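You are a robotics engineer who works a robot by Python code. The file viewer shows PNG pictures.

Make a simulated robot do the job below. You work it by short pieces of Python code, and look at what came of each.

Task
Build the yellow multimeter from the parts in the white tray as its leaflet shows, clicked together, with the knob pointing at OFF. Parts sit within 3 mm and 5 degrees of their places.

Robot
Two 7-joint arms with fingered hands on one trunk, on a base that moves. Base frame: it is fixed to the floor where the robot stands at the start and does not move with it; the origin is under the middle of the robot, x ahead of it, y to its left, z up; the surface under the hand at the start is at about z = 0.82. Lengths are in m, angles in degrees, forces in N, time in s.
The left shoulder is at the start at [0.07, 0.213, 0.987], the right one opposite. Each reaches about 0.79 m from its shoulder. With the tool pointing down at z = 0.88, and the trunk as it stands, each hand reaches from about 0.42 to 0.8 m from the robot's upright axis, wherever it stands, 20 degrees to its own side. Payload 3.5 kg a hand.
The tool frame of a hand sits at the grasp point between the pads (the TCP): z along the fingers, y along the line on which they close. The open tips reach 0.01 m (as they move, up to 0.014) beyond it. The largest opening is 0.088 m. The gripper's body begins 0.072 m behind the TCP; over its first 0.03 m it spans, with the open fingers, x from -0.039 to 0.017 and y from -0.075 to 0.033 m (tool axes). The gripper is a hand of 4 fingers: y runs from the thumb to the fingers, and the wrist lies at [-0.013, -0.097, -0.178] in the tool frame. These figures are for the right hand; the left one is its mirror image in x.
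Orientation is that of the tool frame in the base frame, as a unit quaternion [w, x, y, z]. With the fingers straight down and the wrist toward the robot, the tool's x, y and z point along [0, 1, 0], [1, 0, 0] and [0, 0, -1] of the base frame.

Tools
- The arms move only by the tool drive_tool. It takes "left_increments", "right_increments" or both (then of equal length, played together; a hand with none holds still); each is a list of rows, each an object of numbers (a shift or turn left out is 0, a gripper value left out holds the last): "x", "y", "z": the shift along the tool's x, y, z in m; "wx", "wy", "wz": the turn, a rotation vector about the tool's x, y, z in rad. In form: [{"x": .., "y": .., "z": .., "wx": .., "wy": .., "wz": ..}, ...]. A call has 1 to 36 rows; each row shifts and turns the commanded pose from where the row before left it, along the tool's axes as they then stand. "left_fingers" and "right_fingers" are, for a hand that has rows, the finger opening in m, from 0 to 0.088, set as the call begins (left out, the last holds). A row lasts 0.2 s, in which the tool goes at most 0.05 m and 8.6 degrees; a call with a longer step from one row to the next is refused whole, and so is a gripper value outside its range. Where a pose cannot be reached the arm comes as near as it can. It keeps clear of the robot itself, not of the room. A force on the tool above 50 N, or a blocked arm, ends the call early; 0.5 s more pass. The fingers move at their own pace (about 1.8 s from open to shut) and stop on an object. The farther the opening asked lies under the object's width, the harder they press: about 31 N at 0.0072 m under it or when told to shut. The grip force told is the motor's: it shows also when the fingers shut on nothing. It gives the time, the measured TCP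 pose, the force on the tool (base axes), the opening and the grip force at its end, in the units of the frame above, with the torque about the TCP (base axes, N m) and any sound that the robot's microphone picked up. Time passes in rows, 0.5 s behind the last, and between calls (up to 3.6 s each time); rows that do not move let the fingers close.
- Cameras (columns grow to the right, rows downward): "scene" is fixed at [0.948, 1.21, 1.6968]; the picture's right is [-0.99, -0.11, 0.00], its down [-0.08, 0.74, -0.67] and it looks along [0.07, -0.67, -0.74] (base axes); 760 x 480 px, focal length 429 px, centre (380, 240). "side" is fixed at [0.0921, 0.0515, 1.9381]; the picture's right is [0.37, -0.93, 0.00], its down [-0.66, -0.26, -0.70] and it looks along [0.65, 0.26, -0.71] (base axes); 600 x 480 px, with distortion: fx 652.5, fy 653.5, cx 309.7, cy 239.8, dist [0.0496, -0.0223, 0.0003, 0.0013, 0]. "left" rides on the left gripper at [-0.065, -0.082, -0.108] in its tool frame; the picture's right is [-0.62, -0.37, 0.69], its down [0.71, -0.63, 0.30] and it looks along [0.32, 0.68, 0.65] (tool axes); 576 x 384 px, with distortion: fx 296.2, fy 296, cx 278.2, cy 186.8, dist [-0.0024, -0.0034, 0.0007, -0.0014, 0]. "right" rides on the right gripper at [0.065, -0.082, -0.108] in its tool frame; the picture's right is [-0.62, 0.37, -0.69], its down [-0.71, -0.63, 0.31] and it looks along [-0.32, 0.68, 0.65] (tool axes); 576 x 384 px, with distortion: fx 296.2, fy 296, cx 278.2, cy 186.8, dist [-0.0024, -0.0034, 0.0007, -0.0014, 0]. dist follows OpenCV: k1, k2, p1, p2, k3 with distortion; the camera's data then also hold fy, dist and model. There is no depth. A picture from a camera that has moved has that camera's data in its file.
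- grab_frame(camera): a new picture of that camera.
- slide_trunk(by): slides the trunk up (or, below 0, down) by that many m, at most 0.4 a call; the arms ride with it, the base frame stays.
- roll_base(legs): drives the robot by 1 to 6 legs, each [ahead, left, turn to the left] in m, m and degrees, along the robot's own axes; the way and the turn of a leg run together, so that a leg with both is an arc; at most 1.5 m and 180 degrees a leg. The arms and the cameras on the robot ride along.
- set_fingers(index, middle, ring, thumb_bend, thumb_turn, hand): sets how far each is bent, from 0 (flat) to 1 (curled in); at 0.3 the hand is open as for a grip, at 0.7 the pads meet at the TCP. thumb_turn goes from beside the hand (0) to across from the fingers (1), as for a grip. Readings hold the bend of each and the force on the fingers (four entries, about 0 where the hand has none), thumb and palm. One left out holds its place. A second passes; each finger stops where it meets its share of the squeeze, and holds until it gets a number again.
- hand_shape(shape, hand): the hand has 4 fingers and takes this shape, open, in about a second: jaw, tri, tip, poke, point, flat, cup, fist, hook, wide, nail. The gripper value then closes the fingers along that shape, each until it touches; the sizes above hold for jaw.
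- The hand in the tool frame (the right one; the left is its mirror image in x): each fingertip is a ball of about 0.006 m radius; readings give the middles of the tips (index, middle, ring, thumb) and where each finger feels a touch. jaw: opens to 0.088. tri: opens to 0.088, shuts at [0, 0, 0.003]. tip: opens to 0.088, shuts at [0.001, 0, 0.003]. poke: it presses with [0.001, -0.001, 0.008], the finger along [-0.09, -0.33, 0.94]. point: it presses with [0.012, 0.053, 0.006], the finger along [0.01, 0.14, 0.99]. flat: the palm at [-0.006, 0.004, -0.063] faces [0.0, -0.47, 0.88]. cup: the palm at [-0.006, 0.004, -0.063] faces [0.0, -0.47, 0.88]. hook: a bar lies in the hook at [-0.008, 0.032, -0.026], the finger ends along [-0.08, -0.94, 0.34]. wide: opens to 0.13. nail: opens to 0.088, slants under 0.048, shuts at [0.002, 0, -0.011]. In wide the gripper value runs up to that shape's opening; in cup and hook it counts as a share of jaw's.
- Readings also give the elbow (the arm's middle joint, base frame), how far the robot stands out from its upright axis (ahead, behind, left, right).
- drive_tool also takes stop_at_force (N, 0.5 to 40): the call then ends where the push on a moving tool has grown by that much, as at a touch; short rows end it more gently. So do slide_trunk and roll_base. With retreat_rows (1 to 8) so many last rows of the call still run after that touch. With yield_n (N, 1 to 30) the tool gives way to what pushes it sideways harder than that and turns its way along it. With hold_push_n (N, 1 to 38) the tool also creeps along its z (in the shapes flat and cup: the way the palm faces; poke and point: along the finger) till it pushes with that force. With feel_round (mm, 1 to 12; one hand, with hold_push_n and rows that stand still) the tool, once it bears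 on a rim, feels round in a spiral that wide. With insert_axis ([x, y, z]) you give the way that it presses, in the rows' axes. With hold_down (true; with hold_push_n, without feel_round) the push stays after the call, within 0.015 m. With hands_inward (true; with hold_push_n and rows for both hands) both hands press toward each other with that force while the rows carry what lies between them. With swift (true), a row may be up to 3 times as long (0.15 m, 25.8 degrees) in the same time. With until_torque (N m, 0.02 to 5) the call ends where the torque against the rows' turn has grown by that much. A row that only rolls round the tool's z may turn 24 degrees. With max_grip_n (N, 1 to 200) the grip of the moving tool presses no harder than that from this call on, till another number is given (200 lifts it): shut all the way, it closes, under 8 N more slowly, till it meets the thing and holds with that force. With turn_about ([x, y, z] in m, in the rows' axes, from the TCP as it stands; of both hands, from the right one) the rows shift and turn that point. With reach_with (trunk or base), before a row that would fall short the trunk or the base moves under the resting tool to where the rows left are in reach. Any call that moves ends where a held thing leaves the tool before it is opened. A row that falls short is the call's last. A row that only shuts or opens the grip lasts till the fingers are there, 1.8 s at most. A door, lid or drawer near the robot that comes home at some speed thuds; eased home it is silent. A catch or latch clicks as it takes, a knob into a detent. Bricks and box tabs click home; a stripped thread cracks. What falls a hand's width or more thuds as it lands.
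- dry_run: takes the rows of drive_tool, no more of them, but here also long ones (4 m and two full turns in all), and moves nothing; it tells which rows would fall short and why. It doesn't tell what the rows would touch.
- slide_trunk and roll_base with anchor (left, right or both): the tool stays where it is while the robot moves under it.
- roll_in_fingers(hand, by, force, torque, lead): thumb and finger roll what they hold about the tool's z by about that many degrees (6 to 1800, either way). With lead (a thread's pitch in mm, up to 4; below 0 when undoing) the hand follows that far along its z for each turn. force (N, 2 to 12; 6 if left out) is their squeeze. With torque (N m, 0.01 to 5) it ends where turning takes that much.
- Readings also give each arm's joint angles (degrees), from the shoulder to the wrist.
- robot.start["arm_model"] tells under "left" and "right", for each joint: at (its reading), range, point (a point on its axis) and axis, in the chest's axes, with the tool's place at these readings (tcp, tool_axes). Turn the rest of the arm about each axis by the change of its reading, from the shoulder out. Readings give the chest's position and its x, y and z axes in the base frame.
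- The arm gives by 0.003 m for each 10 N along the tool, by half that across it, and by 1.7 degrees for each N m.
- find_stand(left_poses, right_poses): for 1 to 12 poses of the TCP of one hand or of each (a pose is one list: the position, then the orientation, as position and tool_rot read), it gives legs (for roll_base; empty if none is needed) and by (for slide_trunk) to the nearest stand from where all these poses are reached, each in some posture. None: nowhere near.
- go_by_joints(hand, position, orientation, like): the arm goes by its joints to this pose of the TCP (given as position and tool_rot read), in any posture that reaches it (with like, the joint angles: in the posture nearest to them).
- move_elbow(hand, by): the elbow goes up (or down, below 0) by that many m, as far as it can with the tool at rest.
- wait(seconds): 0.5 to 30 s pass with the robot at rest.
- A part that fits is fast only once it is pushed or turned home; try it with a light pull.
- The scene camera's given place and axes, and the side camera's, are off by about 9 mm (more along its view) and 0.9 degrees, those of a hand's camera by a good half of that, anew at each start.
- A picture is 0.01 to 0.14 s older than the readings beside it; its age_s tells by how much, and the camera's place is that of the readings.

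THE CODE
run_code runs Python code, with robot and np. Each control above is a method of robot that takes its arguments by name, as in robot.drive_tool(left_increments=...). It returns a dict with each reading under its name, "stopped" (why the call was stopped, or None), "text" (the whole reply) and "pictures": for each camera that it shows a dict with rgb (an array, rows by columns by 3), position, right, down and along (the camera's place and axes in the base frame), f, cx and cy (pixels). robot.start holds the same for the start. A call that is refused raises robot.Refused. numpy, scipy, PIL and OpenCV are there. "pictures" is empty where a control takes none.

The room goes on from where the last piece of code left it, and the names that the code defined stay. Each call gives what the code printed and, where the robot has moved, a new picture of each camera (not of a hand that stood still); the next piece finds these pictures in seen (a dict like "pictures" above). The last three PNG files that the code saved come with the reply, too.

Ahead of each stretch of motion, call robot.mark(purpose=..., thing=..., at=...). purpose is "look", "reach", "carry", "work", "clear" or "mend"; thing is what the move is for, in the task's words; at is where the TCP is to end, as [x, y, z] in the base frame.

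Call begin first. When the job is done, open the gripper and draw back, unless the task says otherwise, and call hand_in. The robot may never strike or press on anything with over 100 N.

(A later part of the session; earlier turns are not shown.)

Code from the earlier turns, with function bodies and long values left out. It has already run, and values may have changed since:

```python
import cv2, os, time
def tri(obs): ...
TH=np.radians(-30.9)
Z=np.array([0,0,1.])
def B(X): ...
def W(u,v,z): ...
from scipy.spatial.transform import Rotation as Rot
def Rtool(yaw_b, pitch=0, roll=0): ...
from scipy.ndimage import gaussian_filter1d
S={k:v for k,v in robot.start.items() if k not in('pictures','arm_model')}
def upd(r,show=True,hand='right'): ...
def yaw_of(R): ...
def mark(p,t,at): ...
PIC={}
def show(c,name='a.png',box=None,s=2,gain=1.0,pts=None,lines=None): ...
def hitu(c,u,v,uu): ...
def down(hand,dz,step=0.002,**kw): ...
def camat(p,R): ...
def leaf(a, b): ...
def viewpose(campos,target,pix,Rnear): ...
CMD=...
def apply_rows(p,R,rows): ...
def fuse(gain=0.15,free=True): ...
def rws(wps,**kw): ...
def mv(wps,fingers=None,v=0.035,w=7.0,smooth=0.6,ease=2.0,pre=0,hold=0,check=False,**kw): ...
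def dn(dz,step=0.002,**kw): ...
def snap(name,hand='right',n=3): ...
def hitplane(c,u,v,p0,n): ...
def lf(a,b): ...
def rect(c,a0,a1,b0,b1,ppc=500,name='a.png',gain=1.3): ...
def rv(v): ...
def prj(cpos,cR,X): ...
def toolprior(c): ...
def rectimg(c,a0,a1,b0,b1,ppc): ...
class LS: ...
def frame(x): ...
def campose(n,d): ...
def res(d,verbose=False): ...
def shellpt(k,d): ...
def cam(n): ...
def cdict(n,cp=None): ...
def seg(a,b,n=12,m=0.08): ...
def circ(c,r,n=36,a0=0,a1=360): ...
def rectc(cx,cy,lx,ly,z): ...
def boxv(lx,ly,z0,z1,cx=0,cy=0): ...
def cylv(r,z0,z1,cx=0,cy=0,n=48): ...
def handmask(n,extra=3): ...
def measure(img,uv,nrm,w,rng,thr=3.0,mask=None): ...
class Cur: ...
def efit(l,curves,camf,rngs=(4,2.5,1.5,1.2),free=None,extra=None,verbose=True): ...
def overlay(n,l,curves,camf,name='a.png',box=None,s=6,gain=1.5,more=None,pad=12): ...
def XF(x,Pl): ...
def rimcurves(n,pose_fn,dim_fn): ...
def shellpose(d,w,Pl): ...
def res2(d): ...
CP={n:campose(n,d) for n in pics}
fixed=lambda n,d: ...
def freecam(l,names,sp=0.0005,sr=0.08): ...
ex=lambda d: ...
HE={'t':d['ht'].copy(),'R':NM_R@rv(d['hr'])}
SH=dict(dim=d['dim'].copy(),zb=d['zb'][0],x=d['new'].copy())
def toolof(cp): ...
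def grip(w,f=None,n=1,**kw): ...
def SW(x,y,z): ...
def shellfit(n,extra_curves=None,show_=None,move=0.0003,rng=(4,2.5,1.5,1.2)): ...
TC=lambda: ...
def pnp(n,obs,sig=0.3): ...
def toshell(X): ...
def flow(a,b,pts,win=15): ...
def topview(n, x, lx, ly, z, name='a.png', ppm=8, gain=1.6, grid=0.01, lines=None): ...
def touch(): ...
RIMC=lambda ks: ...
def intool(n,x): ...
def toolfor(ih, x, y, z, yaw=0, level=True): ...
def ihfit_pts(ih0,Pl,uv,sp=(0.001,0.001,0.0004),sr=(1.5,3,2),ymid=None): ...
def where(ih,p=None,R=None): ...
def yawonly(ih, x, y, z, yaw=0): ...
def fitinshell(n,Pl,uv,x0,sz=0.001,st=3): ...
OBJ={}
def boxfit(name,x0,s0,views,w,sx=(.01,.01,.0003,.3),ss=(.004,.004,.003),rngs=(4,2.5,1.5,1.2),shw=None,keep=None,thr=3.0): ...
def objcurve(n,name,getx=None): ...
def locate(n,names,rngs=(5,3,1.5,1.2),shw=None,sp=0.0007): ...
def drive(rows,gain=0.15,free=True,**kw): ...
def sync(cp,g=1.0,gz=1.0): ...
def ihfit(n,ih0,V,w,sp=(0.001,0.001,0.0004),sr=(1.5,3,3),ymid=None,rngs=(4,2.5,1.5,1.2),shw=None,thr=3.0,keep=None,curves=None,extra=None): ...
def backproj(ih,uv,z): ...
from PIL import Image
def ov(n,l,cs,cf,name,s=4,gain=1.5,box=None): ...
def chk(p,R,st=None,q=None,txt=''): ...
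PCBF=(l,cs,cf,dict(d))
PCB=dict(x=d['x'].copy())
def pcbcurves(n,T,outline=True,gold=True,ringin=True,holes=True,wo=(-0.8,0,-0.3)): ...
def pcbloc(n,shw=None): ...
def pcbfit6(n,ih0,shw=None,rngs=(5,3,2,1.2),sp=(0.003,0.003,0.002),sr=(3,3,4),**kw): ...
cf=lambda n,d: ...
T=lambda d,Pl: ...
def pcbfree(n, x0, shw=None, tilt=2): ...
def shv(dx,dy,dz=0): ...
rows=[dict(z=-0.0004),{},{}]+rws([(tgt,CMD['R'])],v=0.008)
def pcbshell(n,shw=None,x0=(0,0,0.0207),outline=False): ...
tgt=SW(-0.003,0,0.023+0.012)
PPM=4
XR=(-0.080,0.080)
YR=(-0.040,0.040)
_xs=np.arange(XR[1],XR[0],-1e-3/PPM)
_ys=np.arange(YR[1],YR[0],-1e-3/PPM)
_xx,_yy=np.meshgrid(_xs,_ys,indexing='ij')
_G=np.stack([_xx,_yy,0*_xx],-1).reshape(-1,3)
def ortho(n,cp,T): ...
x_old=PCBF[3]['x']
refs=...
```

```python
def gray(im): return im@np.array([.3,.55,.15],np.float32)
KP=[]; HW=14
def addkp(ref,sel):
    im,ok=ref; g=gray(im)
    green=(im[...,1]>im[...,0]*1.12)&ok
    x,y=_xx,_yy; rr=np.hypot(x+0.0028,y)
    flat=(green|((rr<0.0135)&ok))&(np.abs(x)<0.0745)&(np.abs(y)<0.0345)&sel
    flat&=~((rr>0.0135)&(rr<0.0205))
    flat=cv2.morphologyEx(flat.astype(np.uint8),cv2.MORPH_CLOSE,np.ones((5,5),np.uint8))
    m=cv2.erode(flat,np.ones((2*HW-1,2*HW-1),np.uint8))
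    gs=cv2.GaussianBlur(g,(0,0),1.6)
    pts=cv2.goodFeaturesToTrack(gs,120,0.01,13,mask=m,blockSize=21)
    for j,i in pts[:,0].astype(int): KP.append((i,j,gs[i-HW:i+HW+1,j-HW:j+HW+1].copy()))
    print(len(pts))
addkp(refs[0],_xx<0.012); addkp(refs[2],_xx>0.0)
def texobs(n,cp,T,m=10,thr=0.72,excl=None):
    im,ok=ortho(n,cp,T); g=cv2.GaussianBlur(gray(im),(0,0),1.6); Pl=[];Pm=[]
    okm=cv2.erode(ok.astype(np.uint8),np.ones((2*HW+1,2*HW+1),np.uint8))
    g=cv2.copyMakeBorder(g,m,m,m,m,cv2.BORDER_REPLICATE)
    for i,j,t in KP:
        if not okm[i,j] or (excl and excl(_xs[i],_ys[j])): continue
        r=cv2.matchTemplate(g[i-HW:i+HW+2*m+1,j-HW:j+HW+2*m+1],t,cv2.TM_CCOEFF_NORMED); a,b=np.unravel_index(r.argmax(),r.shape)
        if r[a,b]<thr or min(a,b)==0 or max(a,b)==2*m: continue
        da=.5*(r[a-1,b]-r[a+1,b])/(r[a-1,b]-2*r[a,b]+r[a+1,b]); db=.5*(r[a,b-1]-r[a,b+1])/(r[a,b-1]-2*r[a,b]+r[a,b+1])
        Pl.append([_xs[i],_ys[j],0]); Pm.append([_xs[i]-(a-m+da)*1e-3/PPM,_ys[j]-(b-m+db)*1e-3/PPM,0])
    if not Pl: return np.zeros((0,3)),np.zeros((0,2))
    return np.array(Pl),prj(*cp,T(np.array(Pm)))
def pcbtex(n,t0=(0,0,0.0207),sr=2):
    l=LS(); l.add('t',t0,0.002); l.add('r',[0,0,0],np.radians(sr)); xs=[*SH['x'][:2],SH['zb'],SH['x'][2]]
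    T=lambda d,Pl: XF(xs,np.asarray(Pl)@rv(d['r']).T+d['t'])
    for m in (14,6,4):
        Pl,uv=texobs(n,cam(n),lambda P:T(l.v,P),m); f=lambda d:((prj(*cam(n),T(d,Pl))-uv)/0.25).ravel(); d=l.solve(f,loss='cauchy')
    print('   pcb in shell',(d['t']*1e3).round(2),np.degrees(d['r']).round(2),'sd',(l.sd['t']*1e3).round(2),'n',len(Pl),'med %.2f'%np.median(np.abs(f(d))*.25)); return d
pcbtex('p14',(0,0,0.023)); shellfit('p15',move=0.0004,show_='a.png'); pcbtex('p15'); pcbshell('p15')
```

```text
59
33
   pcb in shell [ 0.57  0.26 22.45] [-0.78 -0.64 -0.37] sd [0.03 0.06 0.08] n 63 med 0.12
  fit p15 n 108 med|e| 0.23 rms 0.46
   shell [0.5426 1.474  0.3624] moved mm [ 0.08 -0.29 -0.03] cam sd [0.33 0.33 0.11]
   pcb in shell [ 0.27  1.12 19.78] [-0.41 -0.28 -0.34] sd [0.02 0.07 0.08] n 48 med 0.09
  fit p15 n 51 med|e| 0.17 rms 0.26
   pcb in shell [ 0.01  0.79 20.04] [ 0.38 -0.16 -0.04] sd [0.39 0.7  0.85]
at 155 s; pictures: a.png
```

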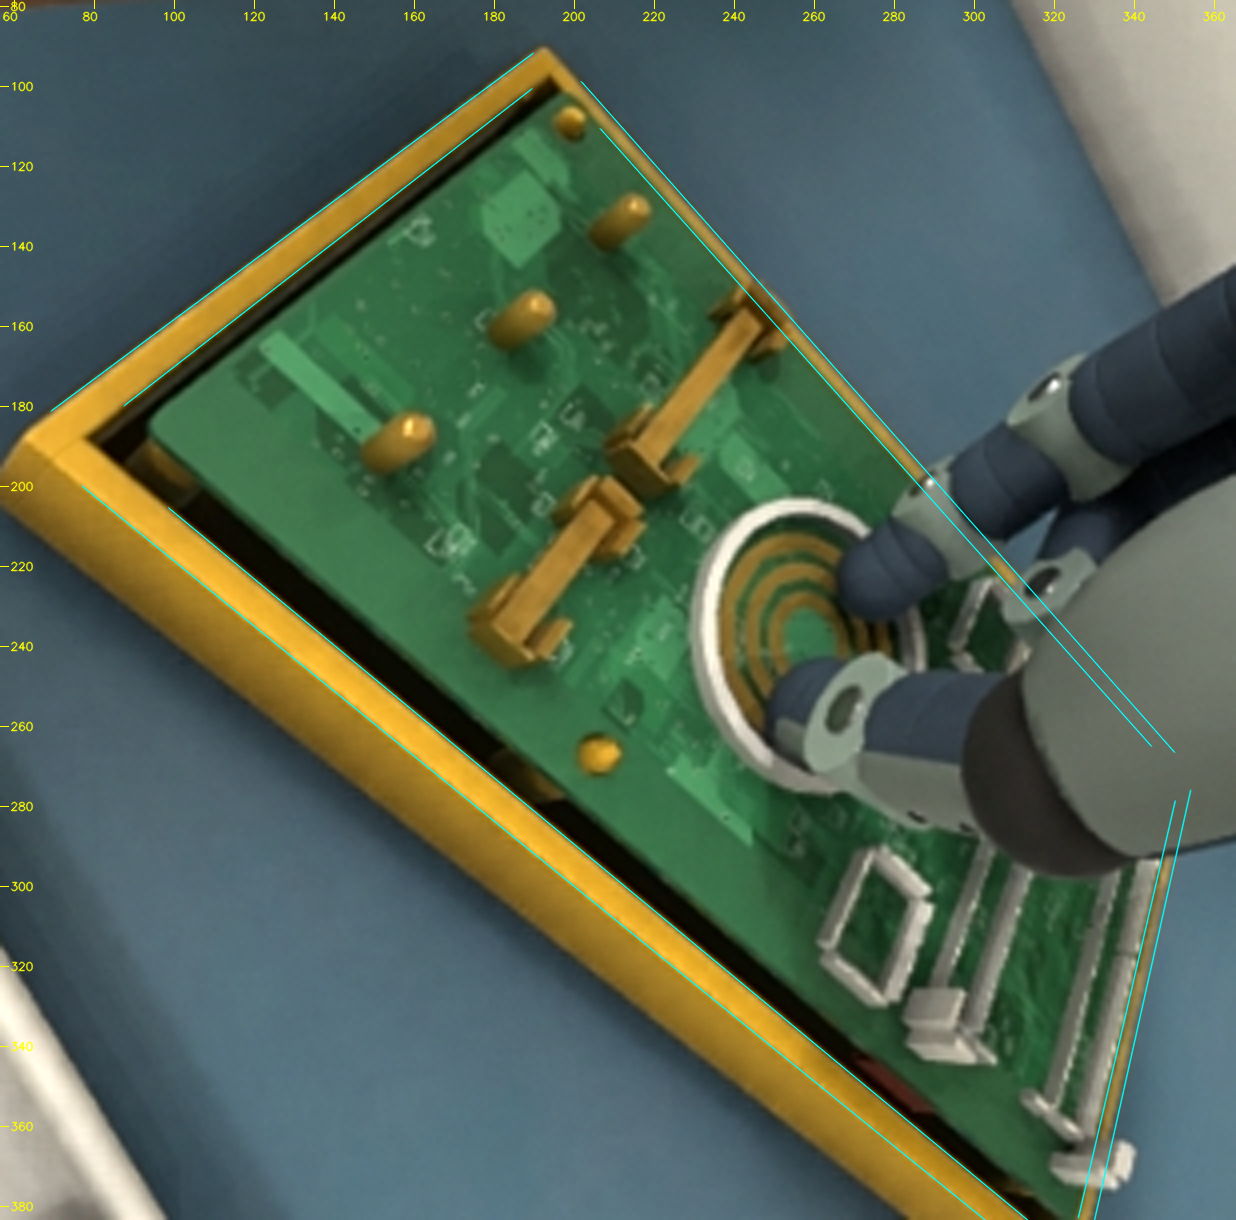

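```python
ims=[]
for n in ['b1','b3','b4','a1','a2']:
    uv=prj(*cam(n),W(0.49,1.01,0.827)); print(n,uv.round(0))
ims=[topview(n,[0.49,1.01,0.829,0],(-0.05,0.05),(-0.035,0.045),0,None,ppm=5,gain=1.2) for n in ['b1','b3','b4']]
Image.fromarray(np.hstack(ims)).save('a.png')
show(PIC['p15'],'b.png',(255,280,355,384),10,1.8)
show(PIC['t1'],'c.png',(95,260,185,384),9,1.3)
```

```text
b1 [[117. 274.]]
b3 [[137. 266.]]
b4 [[106. 277.]]
a1 [[ 25. 762.]]
a2 [[149. 519.]]
at 155 s; pictures: a.png, b.png, c.png
```

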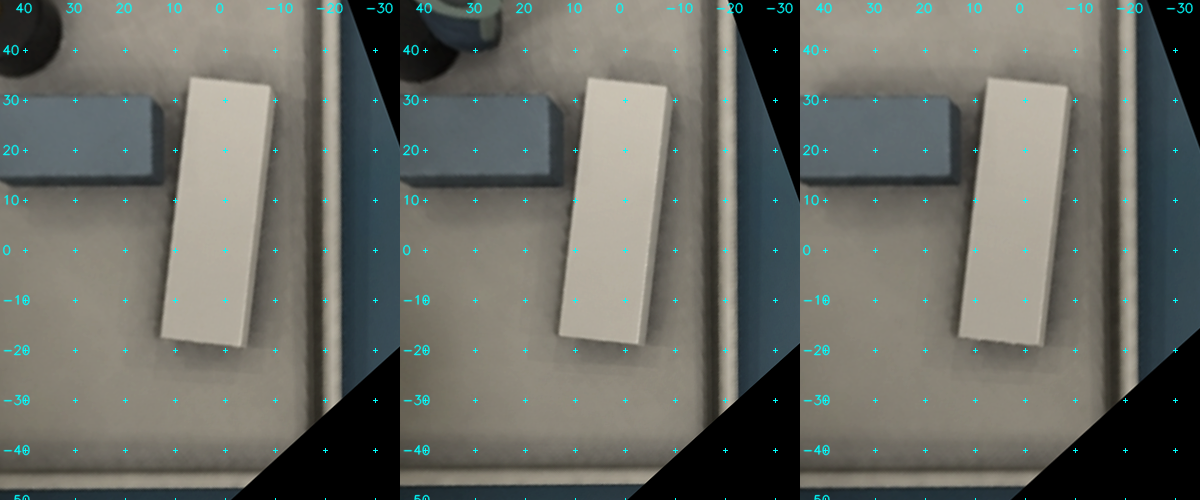

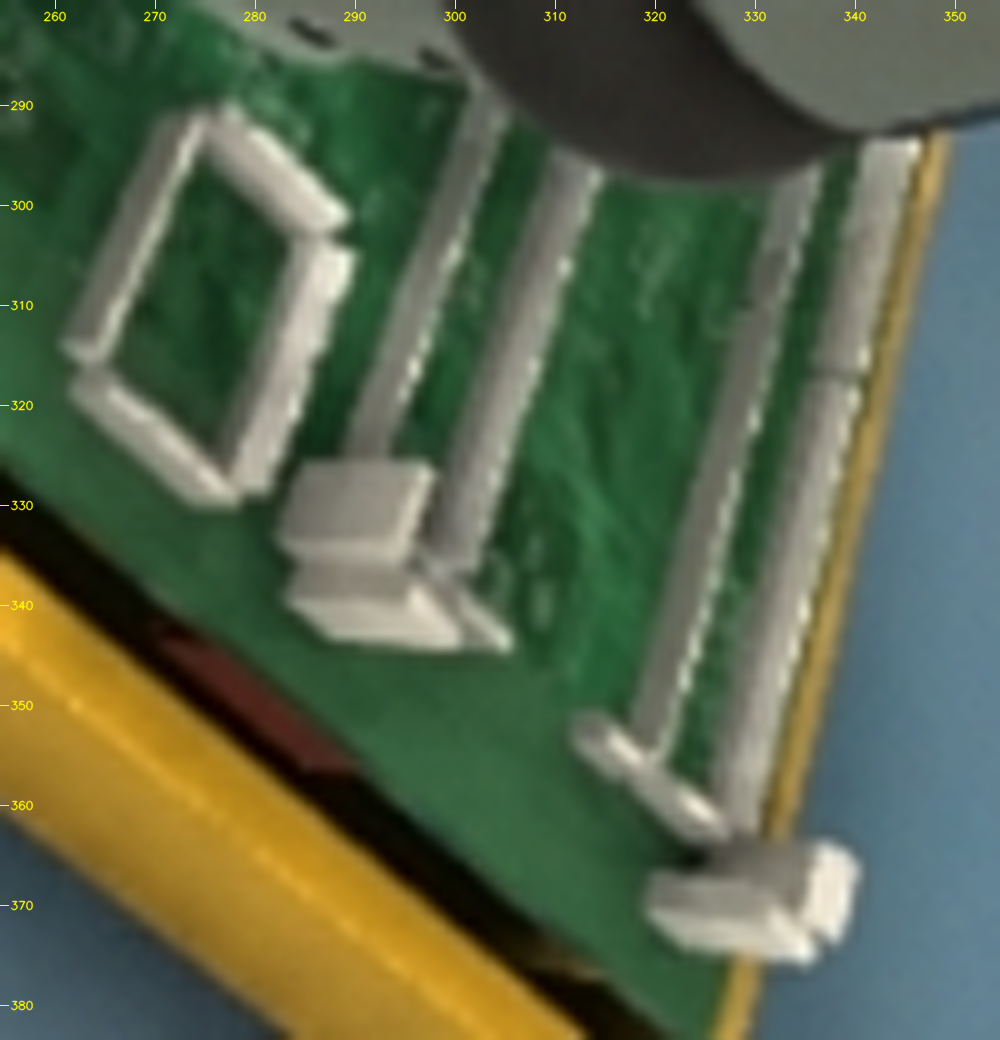

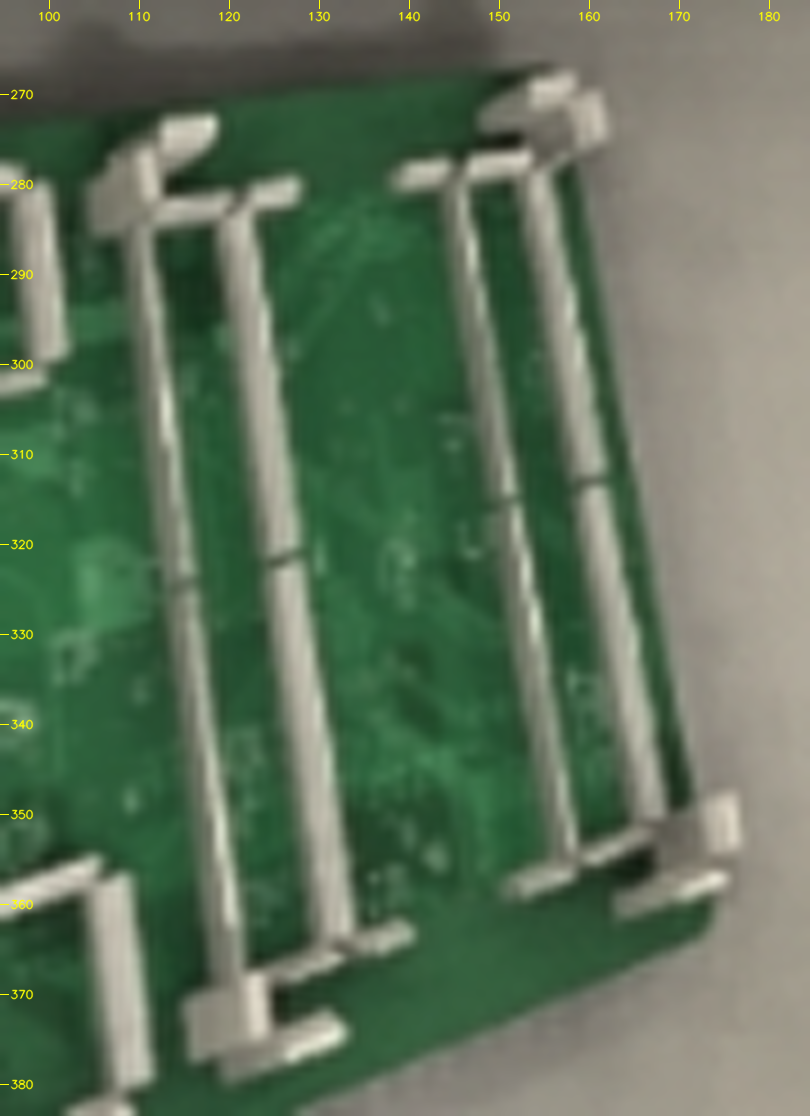

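```python
PB=dict(x=np.array([SH['x'][0],SH['x'][1],SH['zb']+0.0205,SH['x'][2]]))
def PW(x,y,z): return XF(PB['x'],[[x,y,z]])[0]
def topb(X):
    p,R=frame(PB['x']); return (np.asarray(X)-p)@R
RC={}  # camera in board frame
def relcam(n,xb,sr=1.0,sp=0.002,excl=None):
    q,Q=frame(xb); p,R=cam(n); p0=Q.T@(p-q); R0=Q.T@R
    l=LS(); l.add('t',[0,0,0],sp); l.add('r',[0,0,0],np.radians(sr))
    cpf=lambda d:(rv(d['r'])@p0+d['t'],rv(d['r'])@R0)
    for m in (14,6,4):
        Pl,uv=texobs(n,cpf(l.v),lambda P:P,m,excl=excl); f=lambda d:((prj(*cpf(d),Pl)-uv)/0.25).ravel(); d=l.solve(f,loss='cauchy')
    RC[n]=cpf(d); print('  ',n,'n',len(Pl),(d['t']*1e3).round(2),np.degrees(d['r']).round(2),'cam',(RC[n][0]*1e3).round(0))
relcam('p15',PB['x']); relcam('p14',PB['x']+[0,0,0.0027,0]); relcam('p8',PCB['x']); relcam('p1',x_old); relcam('t1',x_old,0.1,0.0003)
def profile(n,y0,y1,z=0,x0=0.030,x1=0.080):
    xs=np.arange(x0,x1,0.0001); ys=np.linspace(y0,y1,15); xx,yy=np.meshgrid(xs,ys,indexing='ij')
    uv=prj(*RC[n],np.stack([xx,yy,0*xx+z],-1).reshape(-1,3)).reshape(*xx.shape,2).astype(np.float32)
    im=cv2.remap(np.asarray(PIC[n]['rgb']).astype(np.float32),uv[...,0],uv[...,1],cv2.INTER_CUBIC).mean(1); return xs,im
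for n,(y0,y1) in dict(t1=(-0.02,0.02),p15=(-0.02,-0.011),p8=(-0.022,-0.012)).items():
    xs,im=profile(n,y0,y1); g=gaussian_filter1d(im[:,0]+im[:,2],3,order=1)
    from scipy.signal import find_peaks
    print(n,'rise',(xs[find_peaks(g,1.5)[0]]*1e3).round(1),'fall',(xs[find_peaks(-g,1.5)[0]]*1e3).round(1),'slope',((np.array([0.04,0.07])-RC[n][0][0])/RC[n][0][2]).round(2))
boxfit('dif',[0.4975,1.0125,0.8248,0.11-np.pi/2+np.pi],[0.016,0.052,0.004],['b1','b3','b4'],(0.4,0.3,0.3),shw='a.png');
```

```text
p15 n 48 [-0.26 -1.13  0.72] [0.41 0.28 0.34] cam [-68. -88. 119.]
   p14 n 63 [-0.59 -0.55  0.73] [0.79 0.63 0.34] cam [-70. -90. 131.]
   p8 n 64 [ 0.    0.01 -0.02] [-0.03  0.01  0.02] cam [-65. -88. 110.]
   p1 n 64 [-0.09 -0.01  0.01] [0.  0.3 0.1] cam [-68. -88. 140.]
   t1 n 44 [-0.18  0.06  0.25] [-0.03 -0.05 -0.09] cam [-73. -24. 212.]
t1 rise [36.7 37.9 44.4 62.6 64.1 70.8 75.8] fall [32.1 39.1 47.1 65.4 73.4] slope [0.53 0.67]
p15 rise [36.7 38.9 43.9 45.6 62.6 65.4 69.8 71.7 73.5 76.1] fall [31.3 33.1 40.1 48.4 66.8 74.8 77.7] slope [0.9  1.15]
p8 rise [44.  62.5 65.5 69.6 71.7 73.6 76.1] fall [48.5 66.9 74.9] slope [0.95 1.23]
dif [0.498  1.0133 0.8247] yaw 91.8 size [17.7 52.5  3.8] sd [0.11 0.1  0.27] n 135 med 0.52
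at 155 s; pictures: a.png
```

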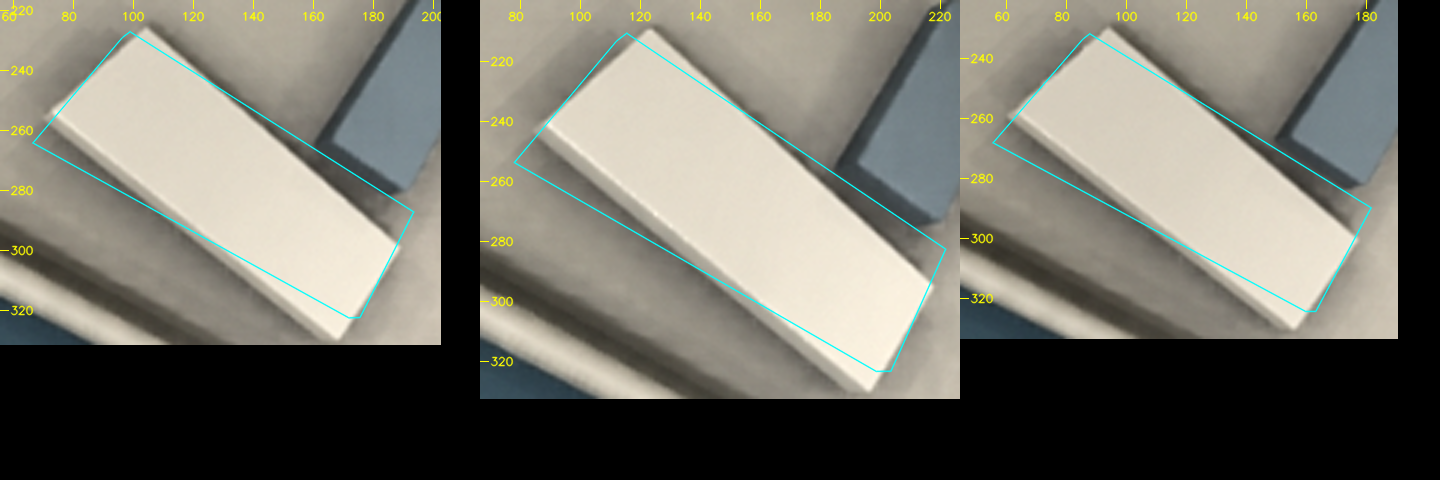

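```python
boxfit('dif',[0.4975,1.012,0.8248,np.radians(83.9)],[0.016,0.052,0.004],['b1','b3','b4'],(0.4,0.3,0.3),shw='a.png');
print(B(tri([(cdict('b1'),104,227),(cdict('b3'),123.5,209),(cdict('b4'),94,230)])[0]))
for nm,p,R in [('z2',W(0.5924,1.0383,0.84),Rtool(0.4)),('z1',W(0.5635,1.0378,0.84),Rtool(0.4)),('ch far',PW(0.067,0,0.011),Rtool(20.7)),('ch near',PW(0.041,0,0.011),Rtool(20.7)),('dif y0',W(0.498,1.012,0.835),Rtool(-6)),('dif y84',W(0.498,1.012,0.835),Rtool(84)),('dif pl',PW(0.054,0,0.011),Rtool(110.7))]:
    chk(p,R,txt=nm)
```

```text
dif [0.4978 1.0122 0.8249] yaw 83.5 size [16.  51.9  4.5] sd [0.07 0.06 0.24] n 328 med 0.22
[0.4727 1.0217 0.8326]
z2 [ 94.  72.  52. 123.  30.  44. -52.] err 0.0mm 0.0deg elbow [0.381 0.828 1.194] wrist [0.496 1.025 1.018]
z1 [ 92.  76.  52. 128.  28.  48. -54.] err 0.0mm 0.0deg elbow [0.361 0.818 1.19 ] wrist [0.467 1.024 1.018]
ch far [ 69. -10.  95.  65.  61.  52. -47.] err 0.0mm 0.0deg elbow [0.481 1.199 1.106] wrist [0.519 1.452 1.032]
ch near [ 78. -11.  81.  72.  65.  43. -26.] err 0.0mm 0.0deg elbow [0.49  1.205 1.143] wrist [0.495 1.443 1.032]
dif y0 [ 88.  89.  46. 137.  14.  56. -67.] err 0.0mm 0.0deg elbow [0.296 0.794 1.183] wrist [0.4   1.01  1.013]
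dif y84 [ 105.   86.   42.  112.   37.  -19. -141.] err 0.0mm 0.0deg elbow [0.315 0.799 1.195] wrist [0.5   0.914 1.013]
dif pl [  89.  -11.   53.   51.   20.  -37. -105.] err 0.0mm 0.0deg elbow [0.499 1.199 1.181] wrist [0.639 1.407 1.032]
at 155 s; pictures: a.png
```

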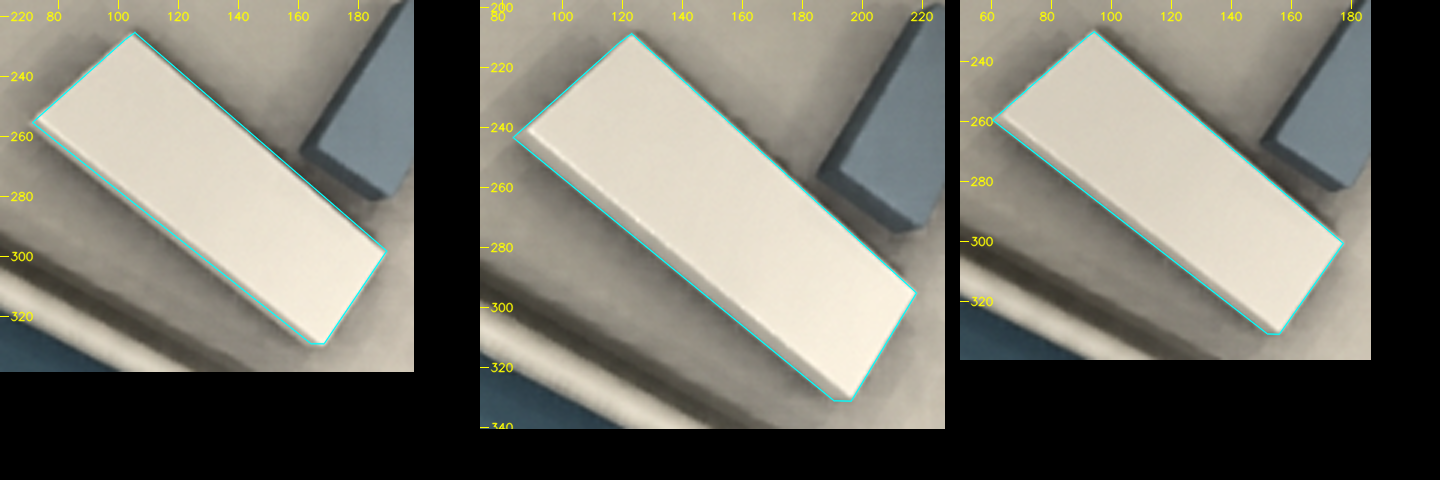

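```python
z2=OBJ['z2']['x']
mark('reach','zebra strip',W(z2[0],z2[1],0.8393))
mv([(CMD['p']+Z*0.028,CMD['R']),(W(0.565,1.35,0.89),Rtool(72)),(W(z2[0],1.07,0.878),Rtool(4)),(W(z2[0],z2[1],0.858),Rtool(0.4))],fingers=0.016,v=0.04,w=8,gain=0.2,check=True)
print(S['right_fingertips'],S['right_joint angles'])
snap('z1'); locate('z1',['z1','z2','risN','risW','lcd'],shw='a.png')
print(B(toolof(CP['z1'])[0]))
```

```text
t 160.0 stop None | right B [0.5936 1.0387 0.8579] yaw 0.5 F [0.7, -0.5, 0.5] w 0.016 gf 0.1
    right joints allow a turn about the tool's z of: [10.0, -210.0]
   cmd [0.5924 1.0383 0.858 ] meas-cmd mm [ 1.2  0.4 -0.1] deg [-0.1   0.06  0.09] chest z 1.2046
[[0.0002, 0.014, 0.0036], [-0.0067, -0.0027, -0.039], [-0.021, -0.0062, -0.0463], [-0.0001, -0.015, 0.0022]] [113.6, 67.1, 31.6, 125.6, 28.8, 42.0, -44.5]
  fit z1 n 265 med|e| 0.10 rms 0.22
   located z1 [-0.7  -0.68  0.34] sd [0.03 0.06 0.09]
[0.5935 1.0381 0.8581]
at 160 s; pictures: scene, right, side, a.png
```

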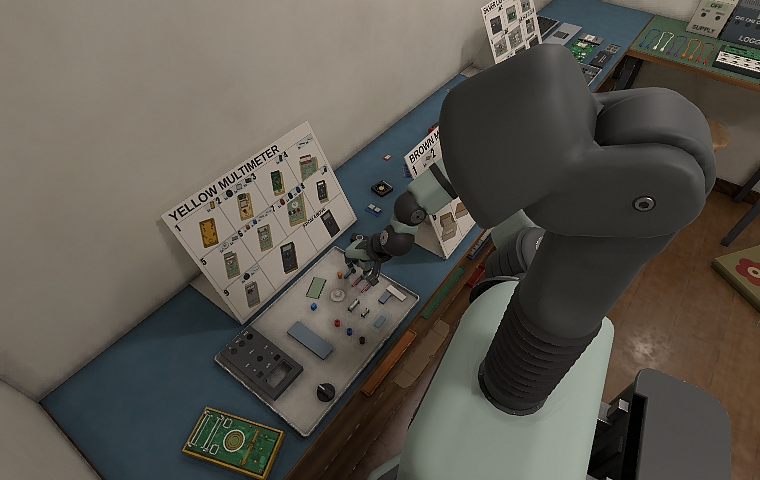

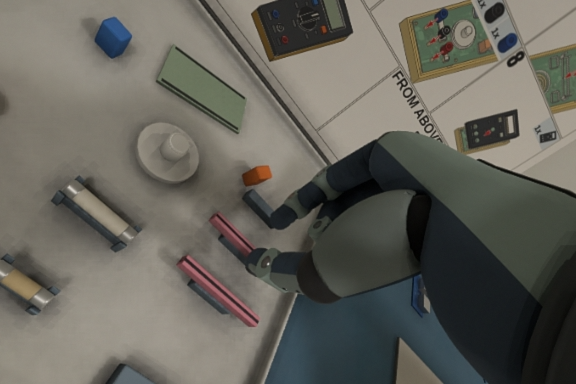

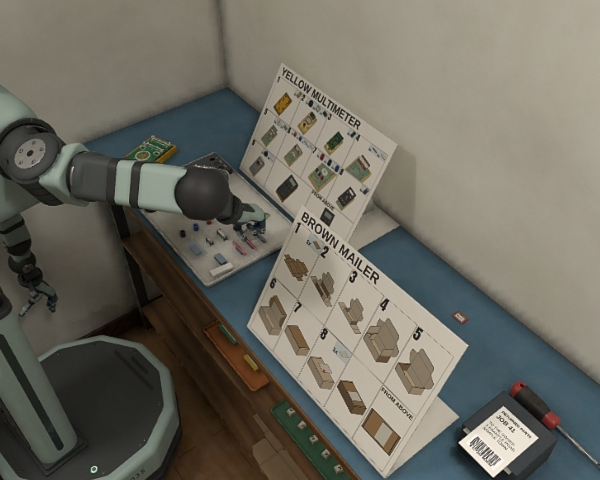

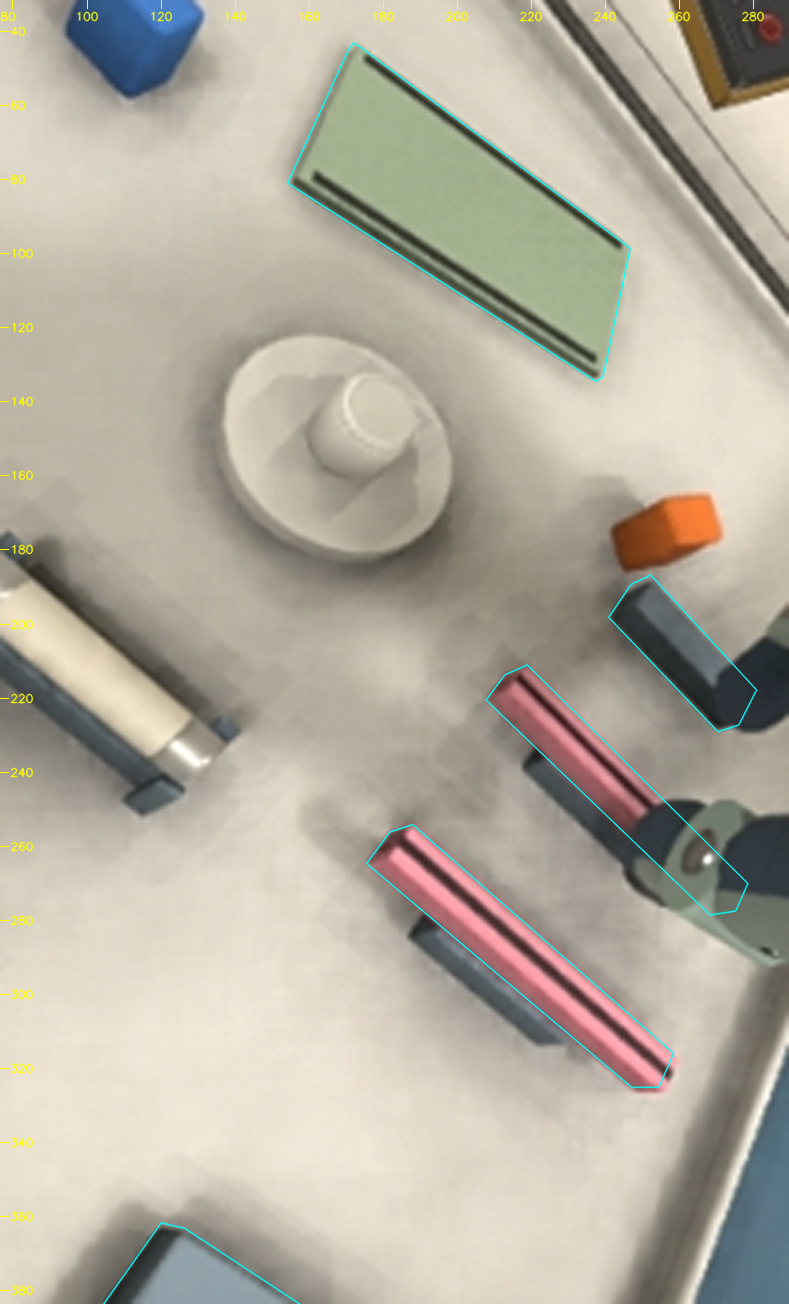

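```python
def tipsin(n,x):
    pt,Rt=toolof(cam(n)); q,Q=frame(x); t=((np.array(S['right_fingertips'])@Rt.T+pt-q)@Q*1e3); print('   tips in part: index',t[0].round(1),'thumb',t[3].round(1),touch()); return t
sync(CP['z1'],0.7,0.5)
R=Rtool(np.degrees(z2[3])); tgt=XF(z2,[[0.0006,0,0.006+0.0018]])[0]
mv([(tgt,R)],v=0.008,stop_at_force=2.5,gain=0)
snap('z2'); locate('z2',['z1','z2','risN','lcd']); tipsin('z2',z2);
```

```text
sync mm [ 0.83 -0.21  0.13] deg [ 0.02  0.03 -0.04]
t 161.4 stop None | right B [0.5919 1.0371 0.8397] yaw 0.5 F [0.0, 0.5, 0.0] w 0.016 gf 0.1
    right joints allow a turn about the tool's z of: [10.0, -210.0]
   cmd [0.593  1.0383 0.8394] meas-cmd mm [-1.1 -1.2  0.3] deg [-0.04  0.16  0.09] chest z 1.2046
  fit z2 n 266 med|e| 0.09 rms 0.23
   located z2 [ 0.09 -0.49 -0.58] sd [0.05 0.08 0.12]
   tips in part: index [14.5 -0.7  3.3] thumb [-14.5  -1.    4.7] []
at 161 s; pictures: scene, right, side
```

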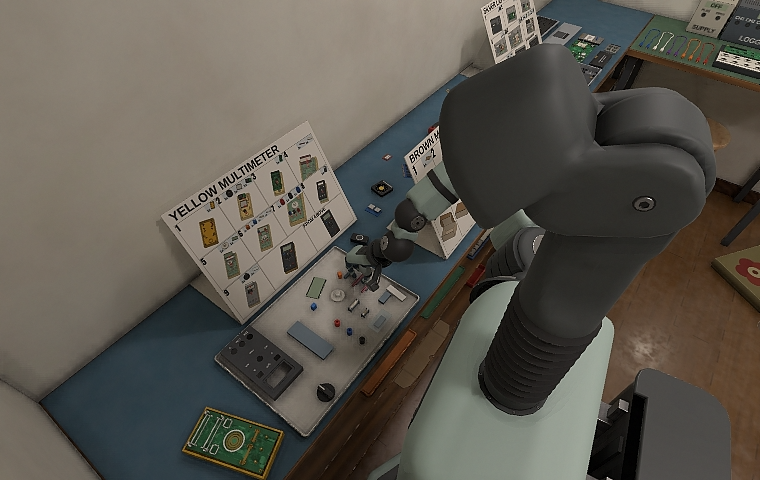

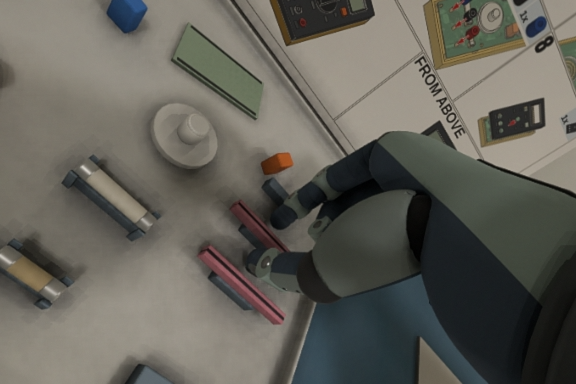

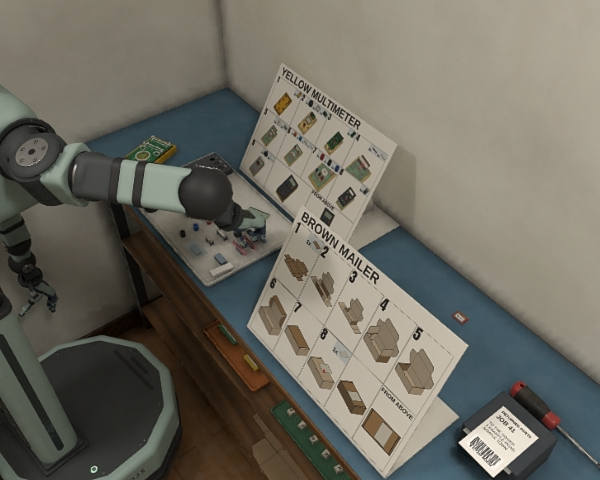

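```python
drive([dict(z=-0.0008)]+[{}]*4,right_fingers=0.0,max_grip_n=4,gain=0); print(S['right_fingertips'],S['right_finger forces'],touch())
snap('z3'); locate('z3',['z1','risN','lcd']); tipsin('z3',z2)
ZV=boxv(0.005,0.052,0,0.006)
def zebcurves(n,T): return [Cur(n,lambda d:T(d,seg([0.0008,-0.025,0.006],[0.0008,0.025,0.006],20)),(1,0,0)),Cur(n,lambda d:T(d,seg([-0.0008,0.025,0.006],[-0.0008,-0.025,0.006],20)),(1,0,0))]
ihz=ihfit('z3',intool('z3',z2),ZV,(1,-1,0),sp=(0.001,0.001,0.0005),sr=(3,3,4),shw='a.png',ymid=np.mean(np.array(S['right_fingertips'])[[0,3],1]))
```

```text
t 163.4 stop None | right B [0.5929 1.038  0.8401] yaw 0.5 F [0.3, -0.1, 0.1] w 0.0 gf 3.9
    right joints allow a turn about the tool's z of: [10.0, -210.0]
   cmd [0.593  1.0383 0.8402] meas-cmd mm [-0.1 -0.3 -0.1] deg [-0.1   0.06  0.09] chest z 1.2046
[[0.0014, 0.0047, 0.0037], [-0.0076, -0.0024, -0.0469], [-0.0205, -0.0046, -0.0518], [0.0002, -0.0082, 0.0014]] [5.2, 0.0, 0.0, 0.0, 5.5, 0.0] ['right_touch: [[0.0001, 0.0008, 0.0032], -, -, [-0.0003, -0.0033, 0.0024]]']
  fit z3 n 218 med|e| 0.10 rms 0.25
   located z3 [-0.51 -0.8  -0.3 ] sd [0.06 0.09 0.13]
   tips in part: index [5.6 0.9 4.4] thumb [-7.3 -0.3  6.7] ['right_touch: [[0.0001, 0.0008, 0.0032], -, -, [-0.0003, -0.0033, 0.0024]]']
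  fit z3 n 27 med|e| 0.18 rms 0.20
   in hand [ 0.49 -1.71  7.82] [ 4.56  0.75 -3.6 ] sd [0.42 0.23 0.35] [2.46 2.05 1.62]
at 163 s; pictures: scene, right, side, a.png
```

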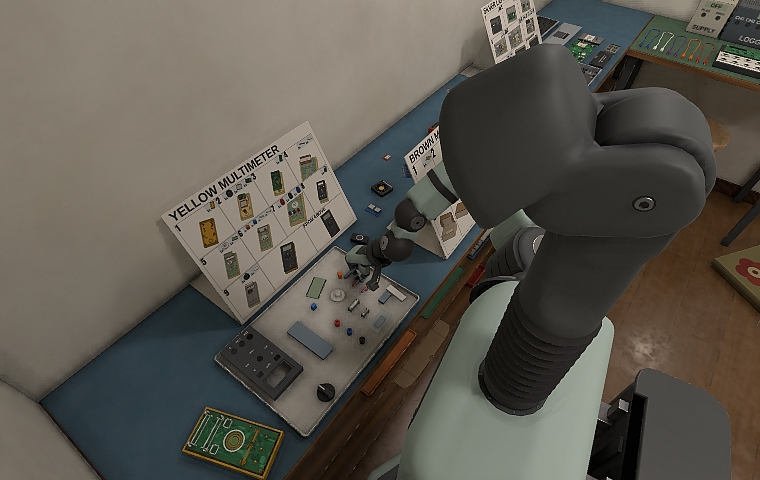

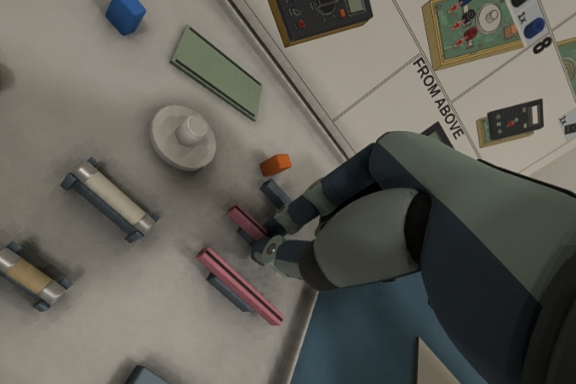

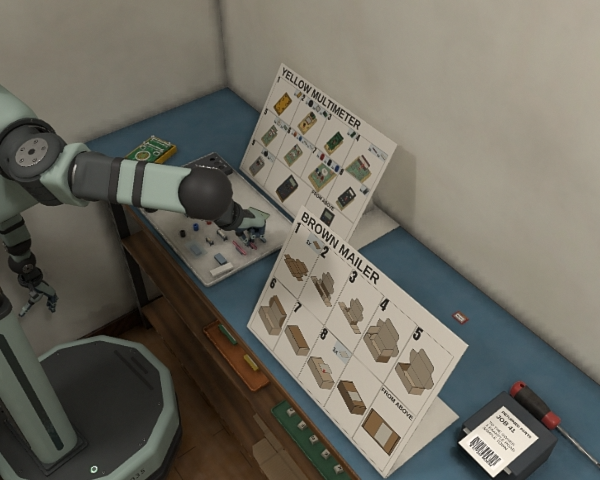

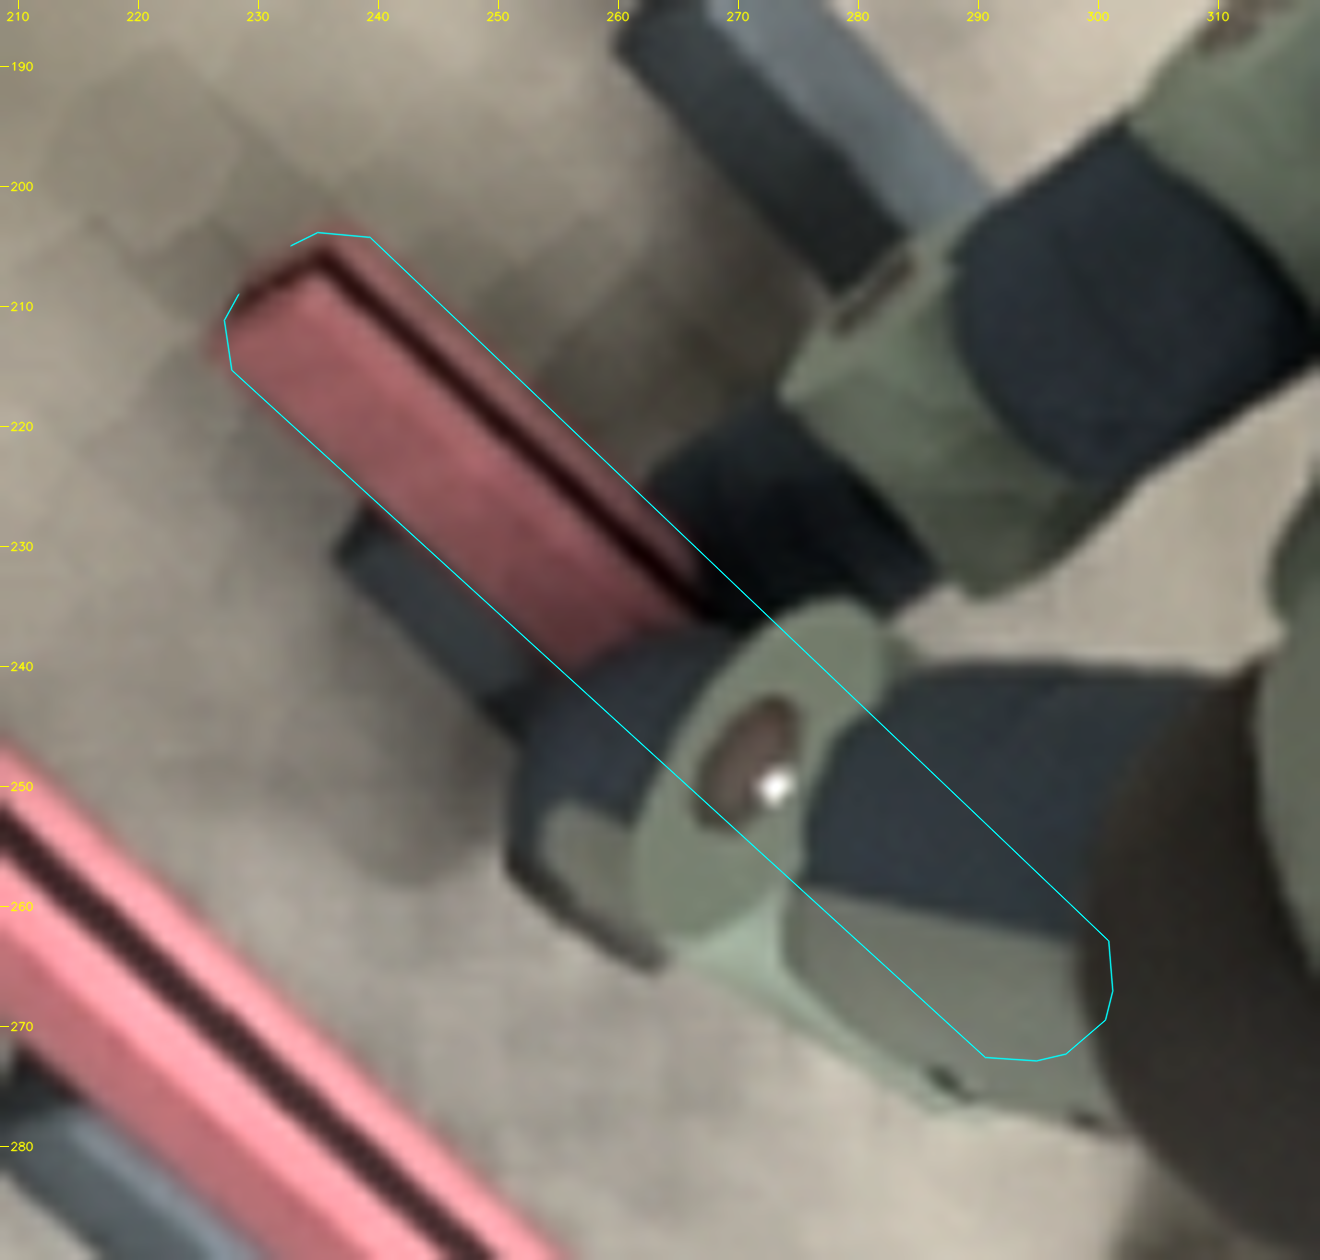

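```python
def zebcurves(n,T,y0=0.004):
    return [Cur(n,lambda d:T(d,seg([0.0008,y0,0.006],[0.0008,0.026,0.006],14)),(1,0,0),thr=2),Cur(n,lambda d:T(d,seg([-0.0008,0.026,0.006],[-0.0008,y0,0.006],14)),(1,0,0),thr=2),
            Cur(n,lambda d:T(d,seg([-0.0008,0.026,0.0005],[-0.0008,0.026,0.0055],6)),(1,0,0),thr=2)]
def pinch_ih(ih,zc):
    # in-hand prior from the two pad centres: the part's x runs along the pinch line
    t=np.array(S['right_fingertips']); a=t[0]-t[3]; a/=np.linalg.norm(a); x=ih[1][:,0]*np.sign(ih[1][:,0]@a)
    k=np.cross(x,a); Rr=rv(k/np.linalg.norm(k)*np.arcsin(np.linalg.norm(k))); R=Rr@ih[1]; c=(t[0]+t[3])/2
    loc=ih[1].T@(c-ih[0]); loc[0]=0
    if zc is not None: loc[2]=zc
    return c-R@loc,R
ih0=pinch_ih(intool('z3',z2),None); print(ih0[0]*1e3,Rot.from_matrix(intool('z3',z2)[1].T@ih0[1]).as_euler('xyz',degrees=True))
def zlines(ih):
    T=lambda P:prj(HE['t'],HE['R'],np.asarray(P)@ih[1].T+ih[0]); V=ZV
    return [T(V[[4,5,6,7,4]]),T(V[[0,3,7]]),T(V[[3,2,6]]),(T([[0,-0.026,0.006],[0,0.026,0.006],[0,0.026,0]]),(255,255,0))]
show(PIC['z3'],'a.png',(215,190,285,260),13,1.7,lines=zlines(ih0))
```

```text
[ 0.4641 -2.6958  8.0301] [0.4617 9.956  5.2969]
at 163 s; pictures: a.png
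```

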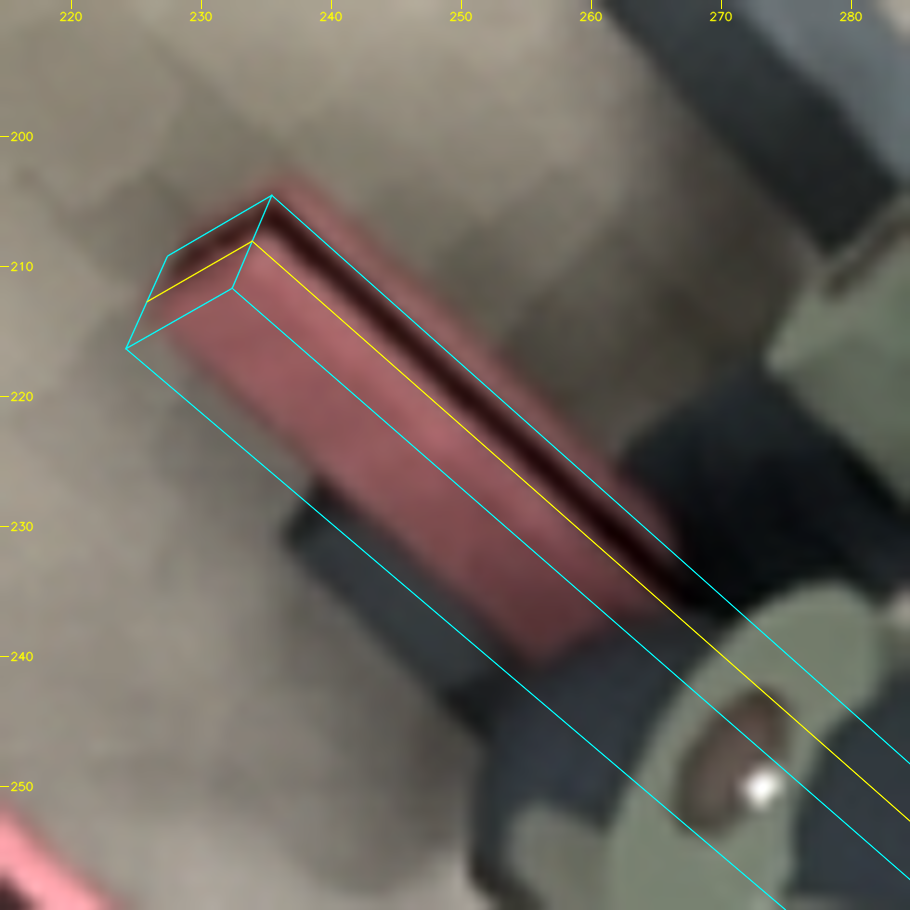

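```python
def zfit(n,ih0,shw=None,w=(1,-1,0),sp=(0.0007,0.001,0.0004),sr=(4,1.5,3),rngs=(4,2.5,1.5,1.2)):
    ih=ihfit(n,ih0,ZV,w,sp=sp,sr=sr,curves=zebcurves,rngs=rngs,thr=2)
    print('   euler',Rot.from_matrix(np.array([[0,1,0],[1,0,0],[0,0,-1.]]).T@ih[1]).as_euler('xyz',degrees=True).round(1))
    if shw: show(PIC[n],shw,(215,190,305,280),10,1.7,lines=zlines(ih))
    return ih
ihz=zfit('z3',(ih0[0]+[0,0.001,0],ih0[1]))
def ptool(ih,x,y,z,yaw=0):
    Q=rv([0,0,TH+PB['x'][3]+np.radians(yaw)]); R=Q@ih[1].T
    return PW(x,y,z)-R@ih[0],R
def pwhere(ih,p=None,R=None):
    p=CMD['p'] if p is None else p; R=CMD['R'] if R is None else R
    Q=rv([0,0,TH+PB['x'][3]]); e=Rot.from_matrix(Q.T@R@ih[1]).as_euler('xyz',degrees=True); t=topb(p+R@ih[0])
    print('   part on board mm',(t*1e3).round(2),'rpy',e.round(2)); return t,e
def pbfit(n,move=0.0003,excl=None,shw=None,rim=True,sp=0.0007):
    CP.pop(n,None); l=LS(); l.add('x',PB['x'],[move,move,1e-5,move/0.06]); cf=freecam(l,[n],sp,0.12)
    for m in (16,6,4):
        Pl,uv=texobs(n,cf(n,l.v),lambda P:XF(l.v['x'],P),m,excl=excl); f=lambda d:((prj(*cf(n,d),XF(d['x'],Pl))-uv)/0.3).ravel(); d=l.solve(f,loss='cauchy')
    CP[n]=cf(n,d); print('   board',d['x'].round(4),'moved',((d['x']-PB['x'])*[1e3,1e3,1e3,57.3]).round(2),'n',len(Pl),'med %.2f'%np.median(np.abs(f(d))*.3),'cam',(B(d['dp'+n])*1e3).round(2),'sd',(l.sd['dp'+n]*1e3).round(2))
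    PB['x']=d['x'].copy(); SH['x']=PB['x'][[0,1,3]].copy()
    if shw: topview(n,PB['x'],(-0.085,0.085),(-0.045,0.045),0,shw,ppm=6,gain=1.7)
pbfit('p15',move=0.001)
hov=ptool(ihz,0.067,0,0.014); print(B(hov[0]),yaw_of(hov[1])); chk(*hov)
```

```text
fit z3 n 48 med|e| 0.34 rms 0.49
   in hand [ 1.05 -2.57  7.75] [14.57 -0.52  1.89] sd [0.28 0.3  0.37] [1.58 1.06 1.12]
   euler [ 1.1 24.6  3.6]
   board [0.5426 1.4744 0.8428 0.3578] moved [-0.01  0.39  0.   -0.27] n 48 med 0.10 cam [ 0.05 -0.13 -0.33] sd [0.57 0.57 0.1 ]
[0.6048 1.4966 0.8649] 17.13741984259036
 [ 63.  -1.  77.  85.   1.  78. -80.] err 0.0mm 0.0deg elbow [0.48  1.153 1.066] wrist [0.454 1.436 0.986]
at 163 s; pictures: none, as the robot has not moved
```

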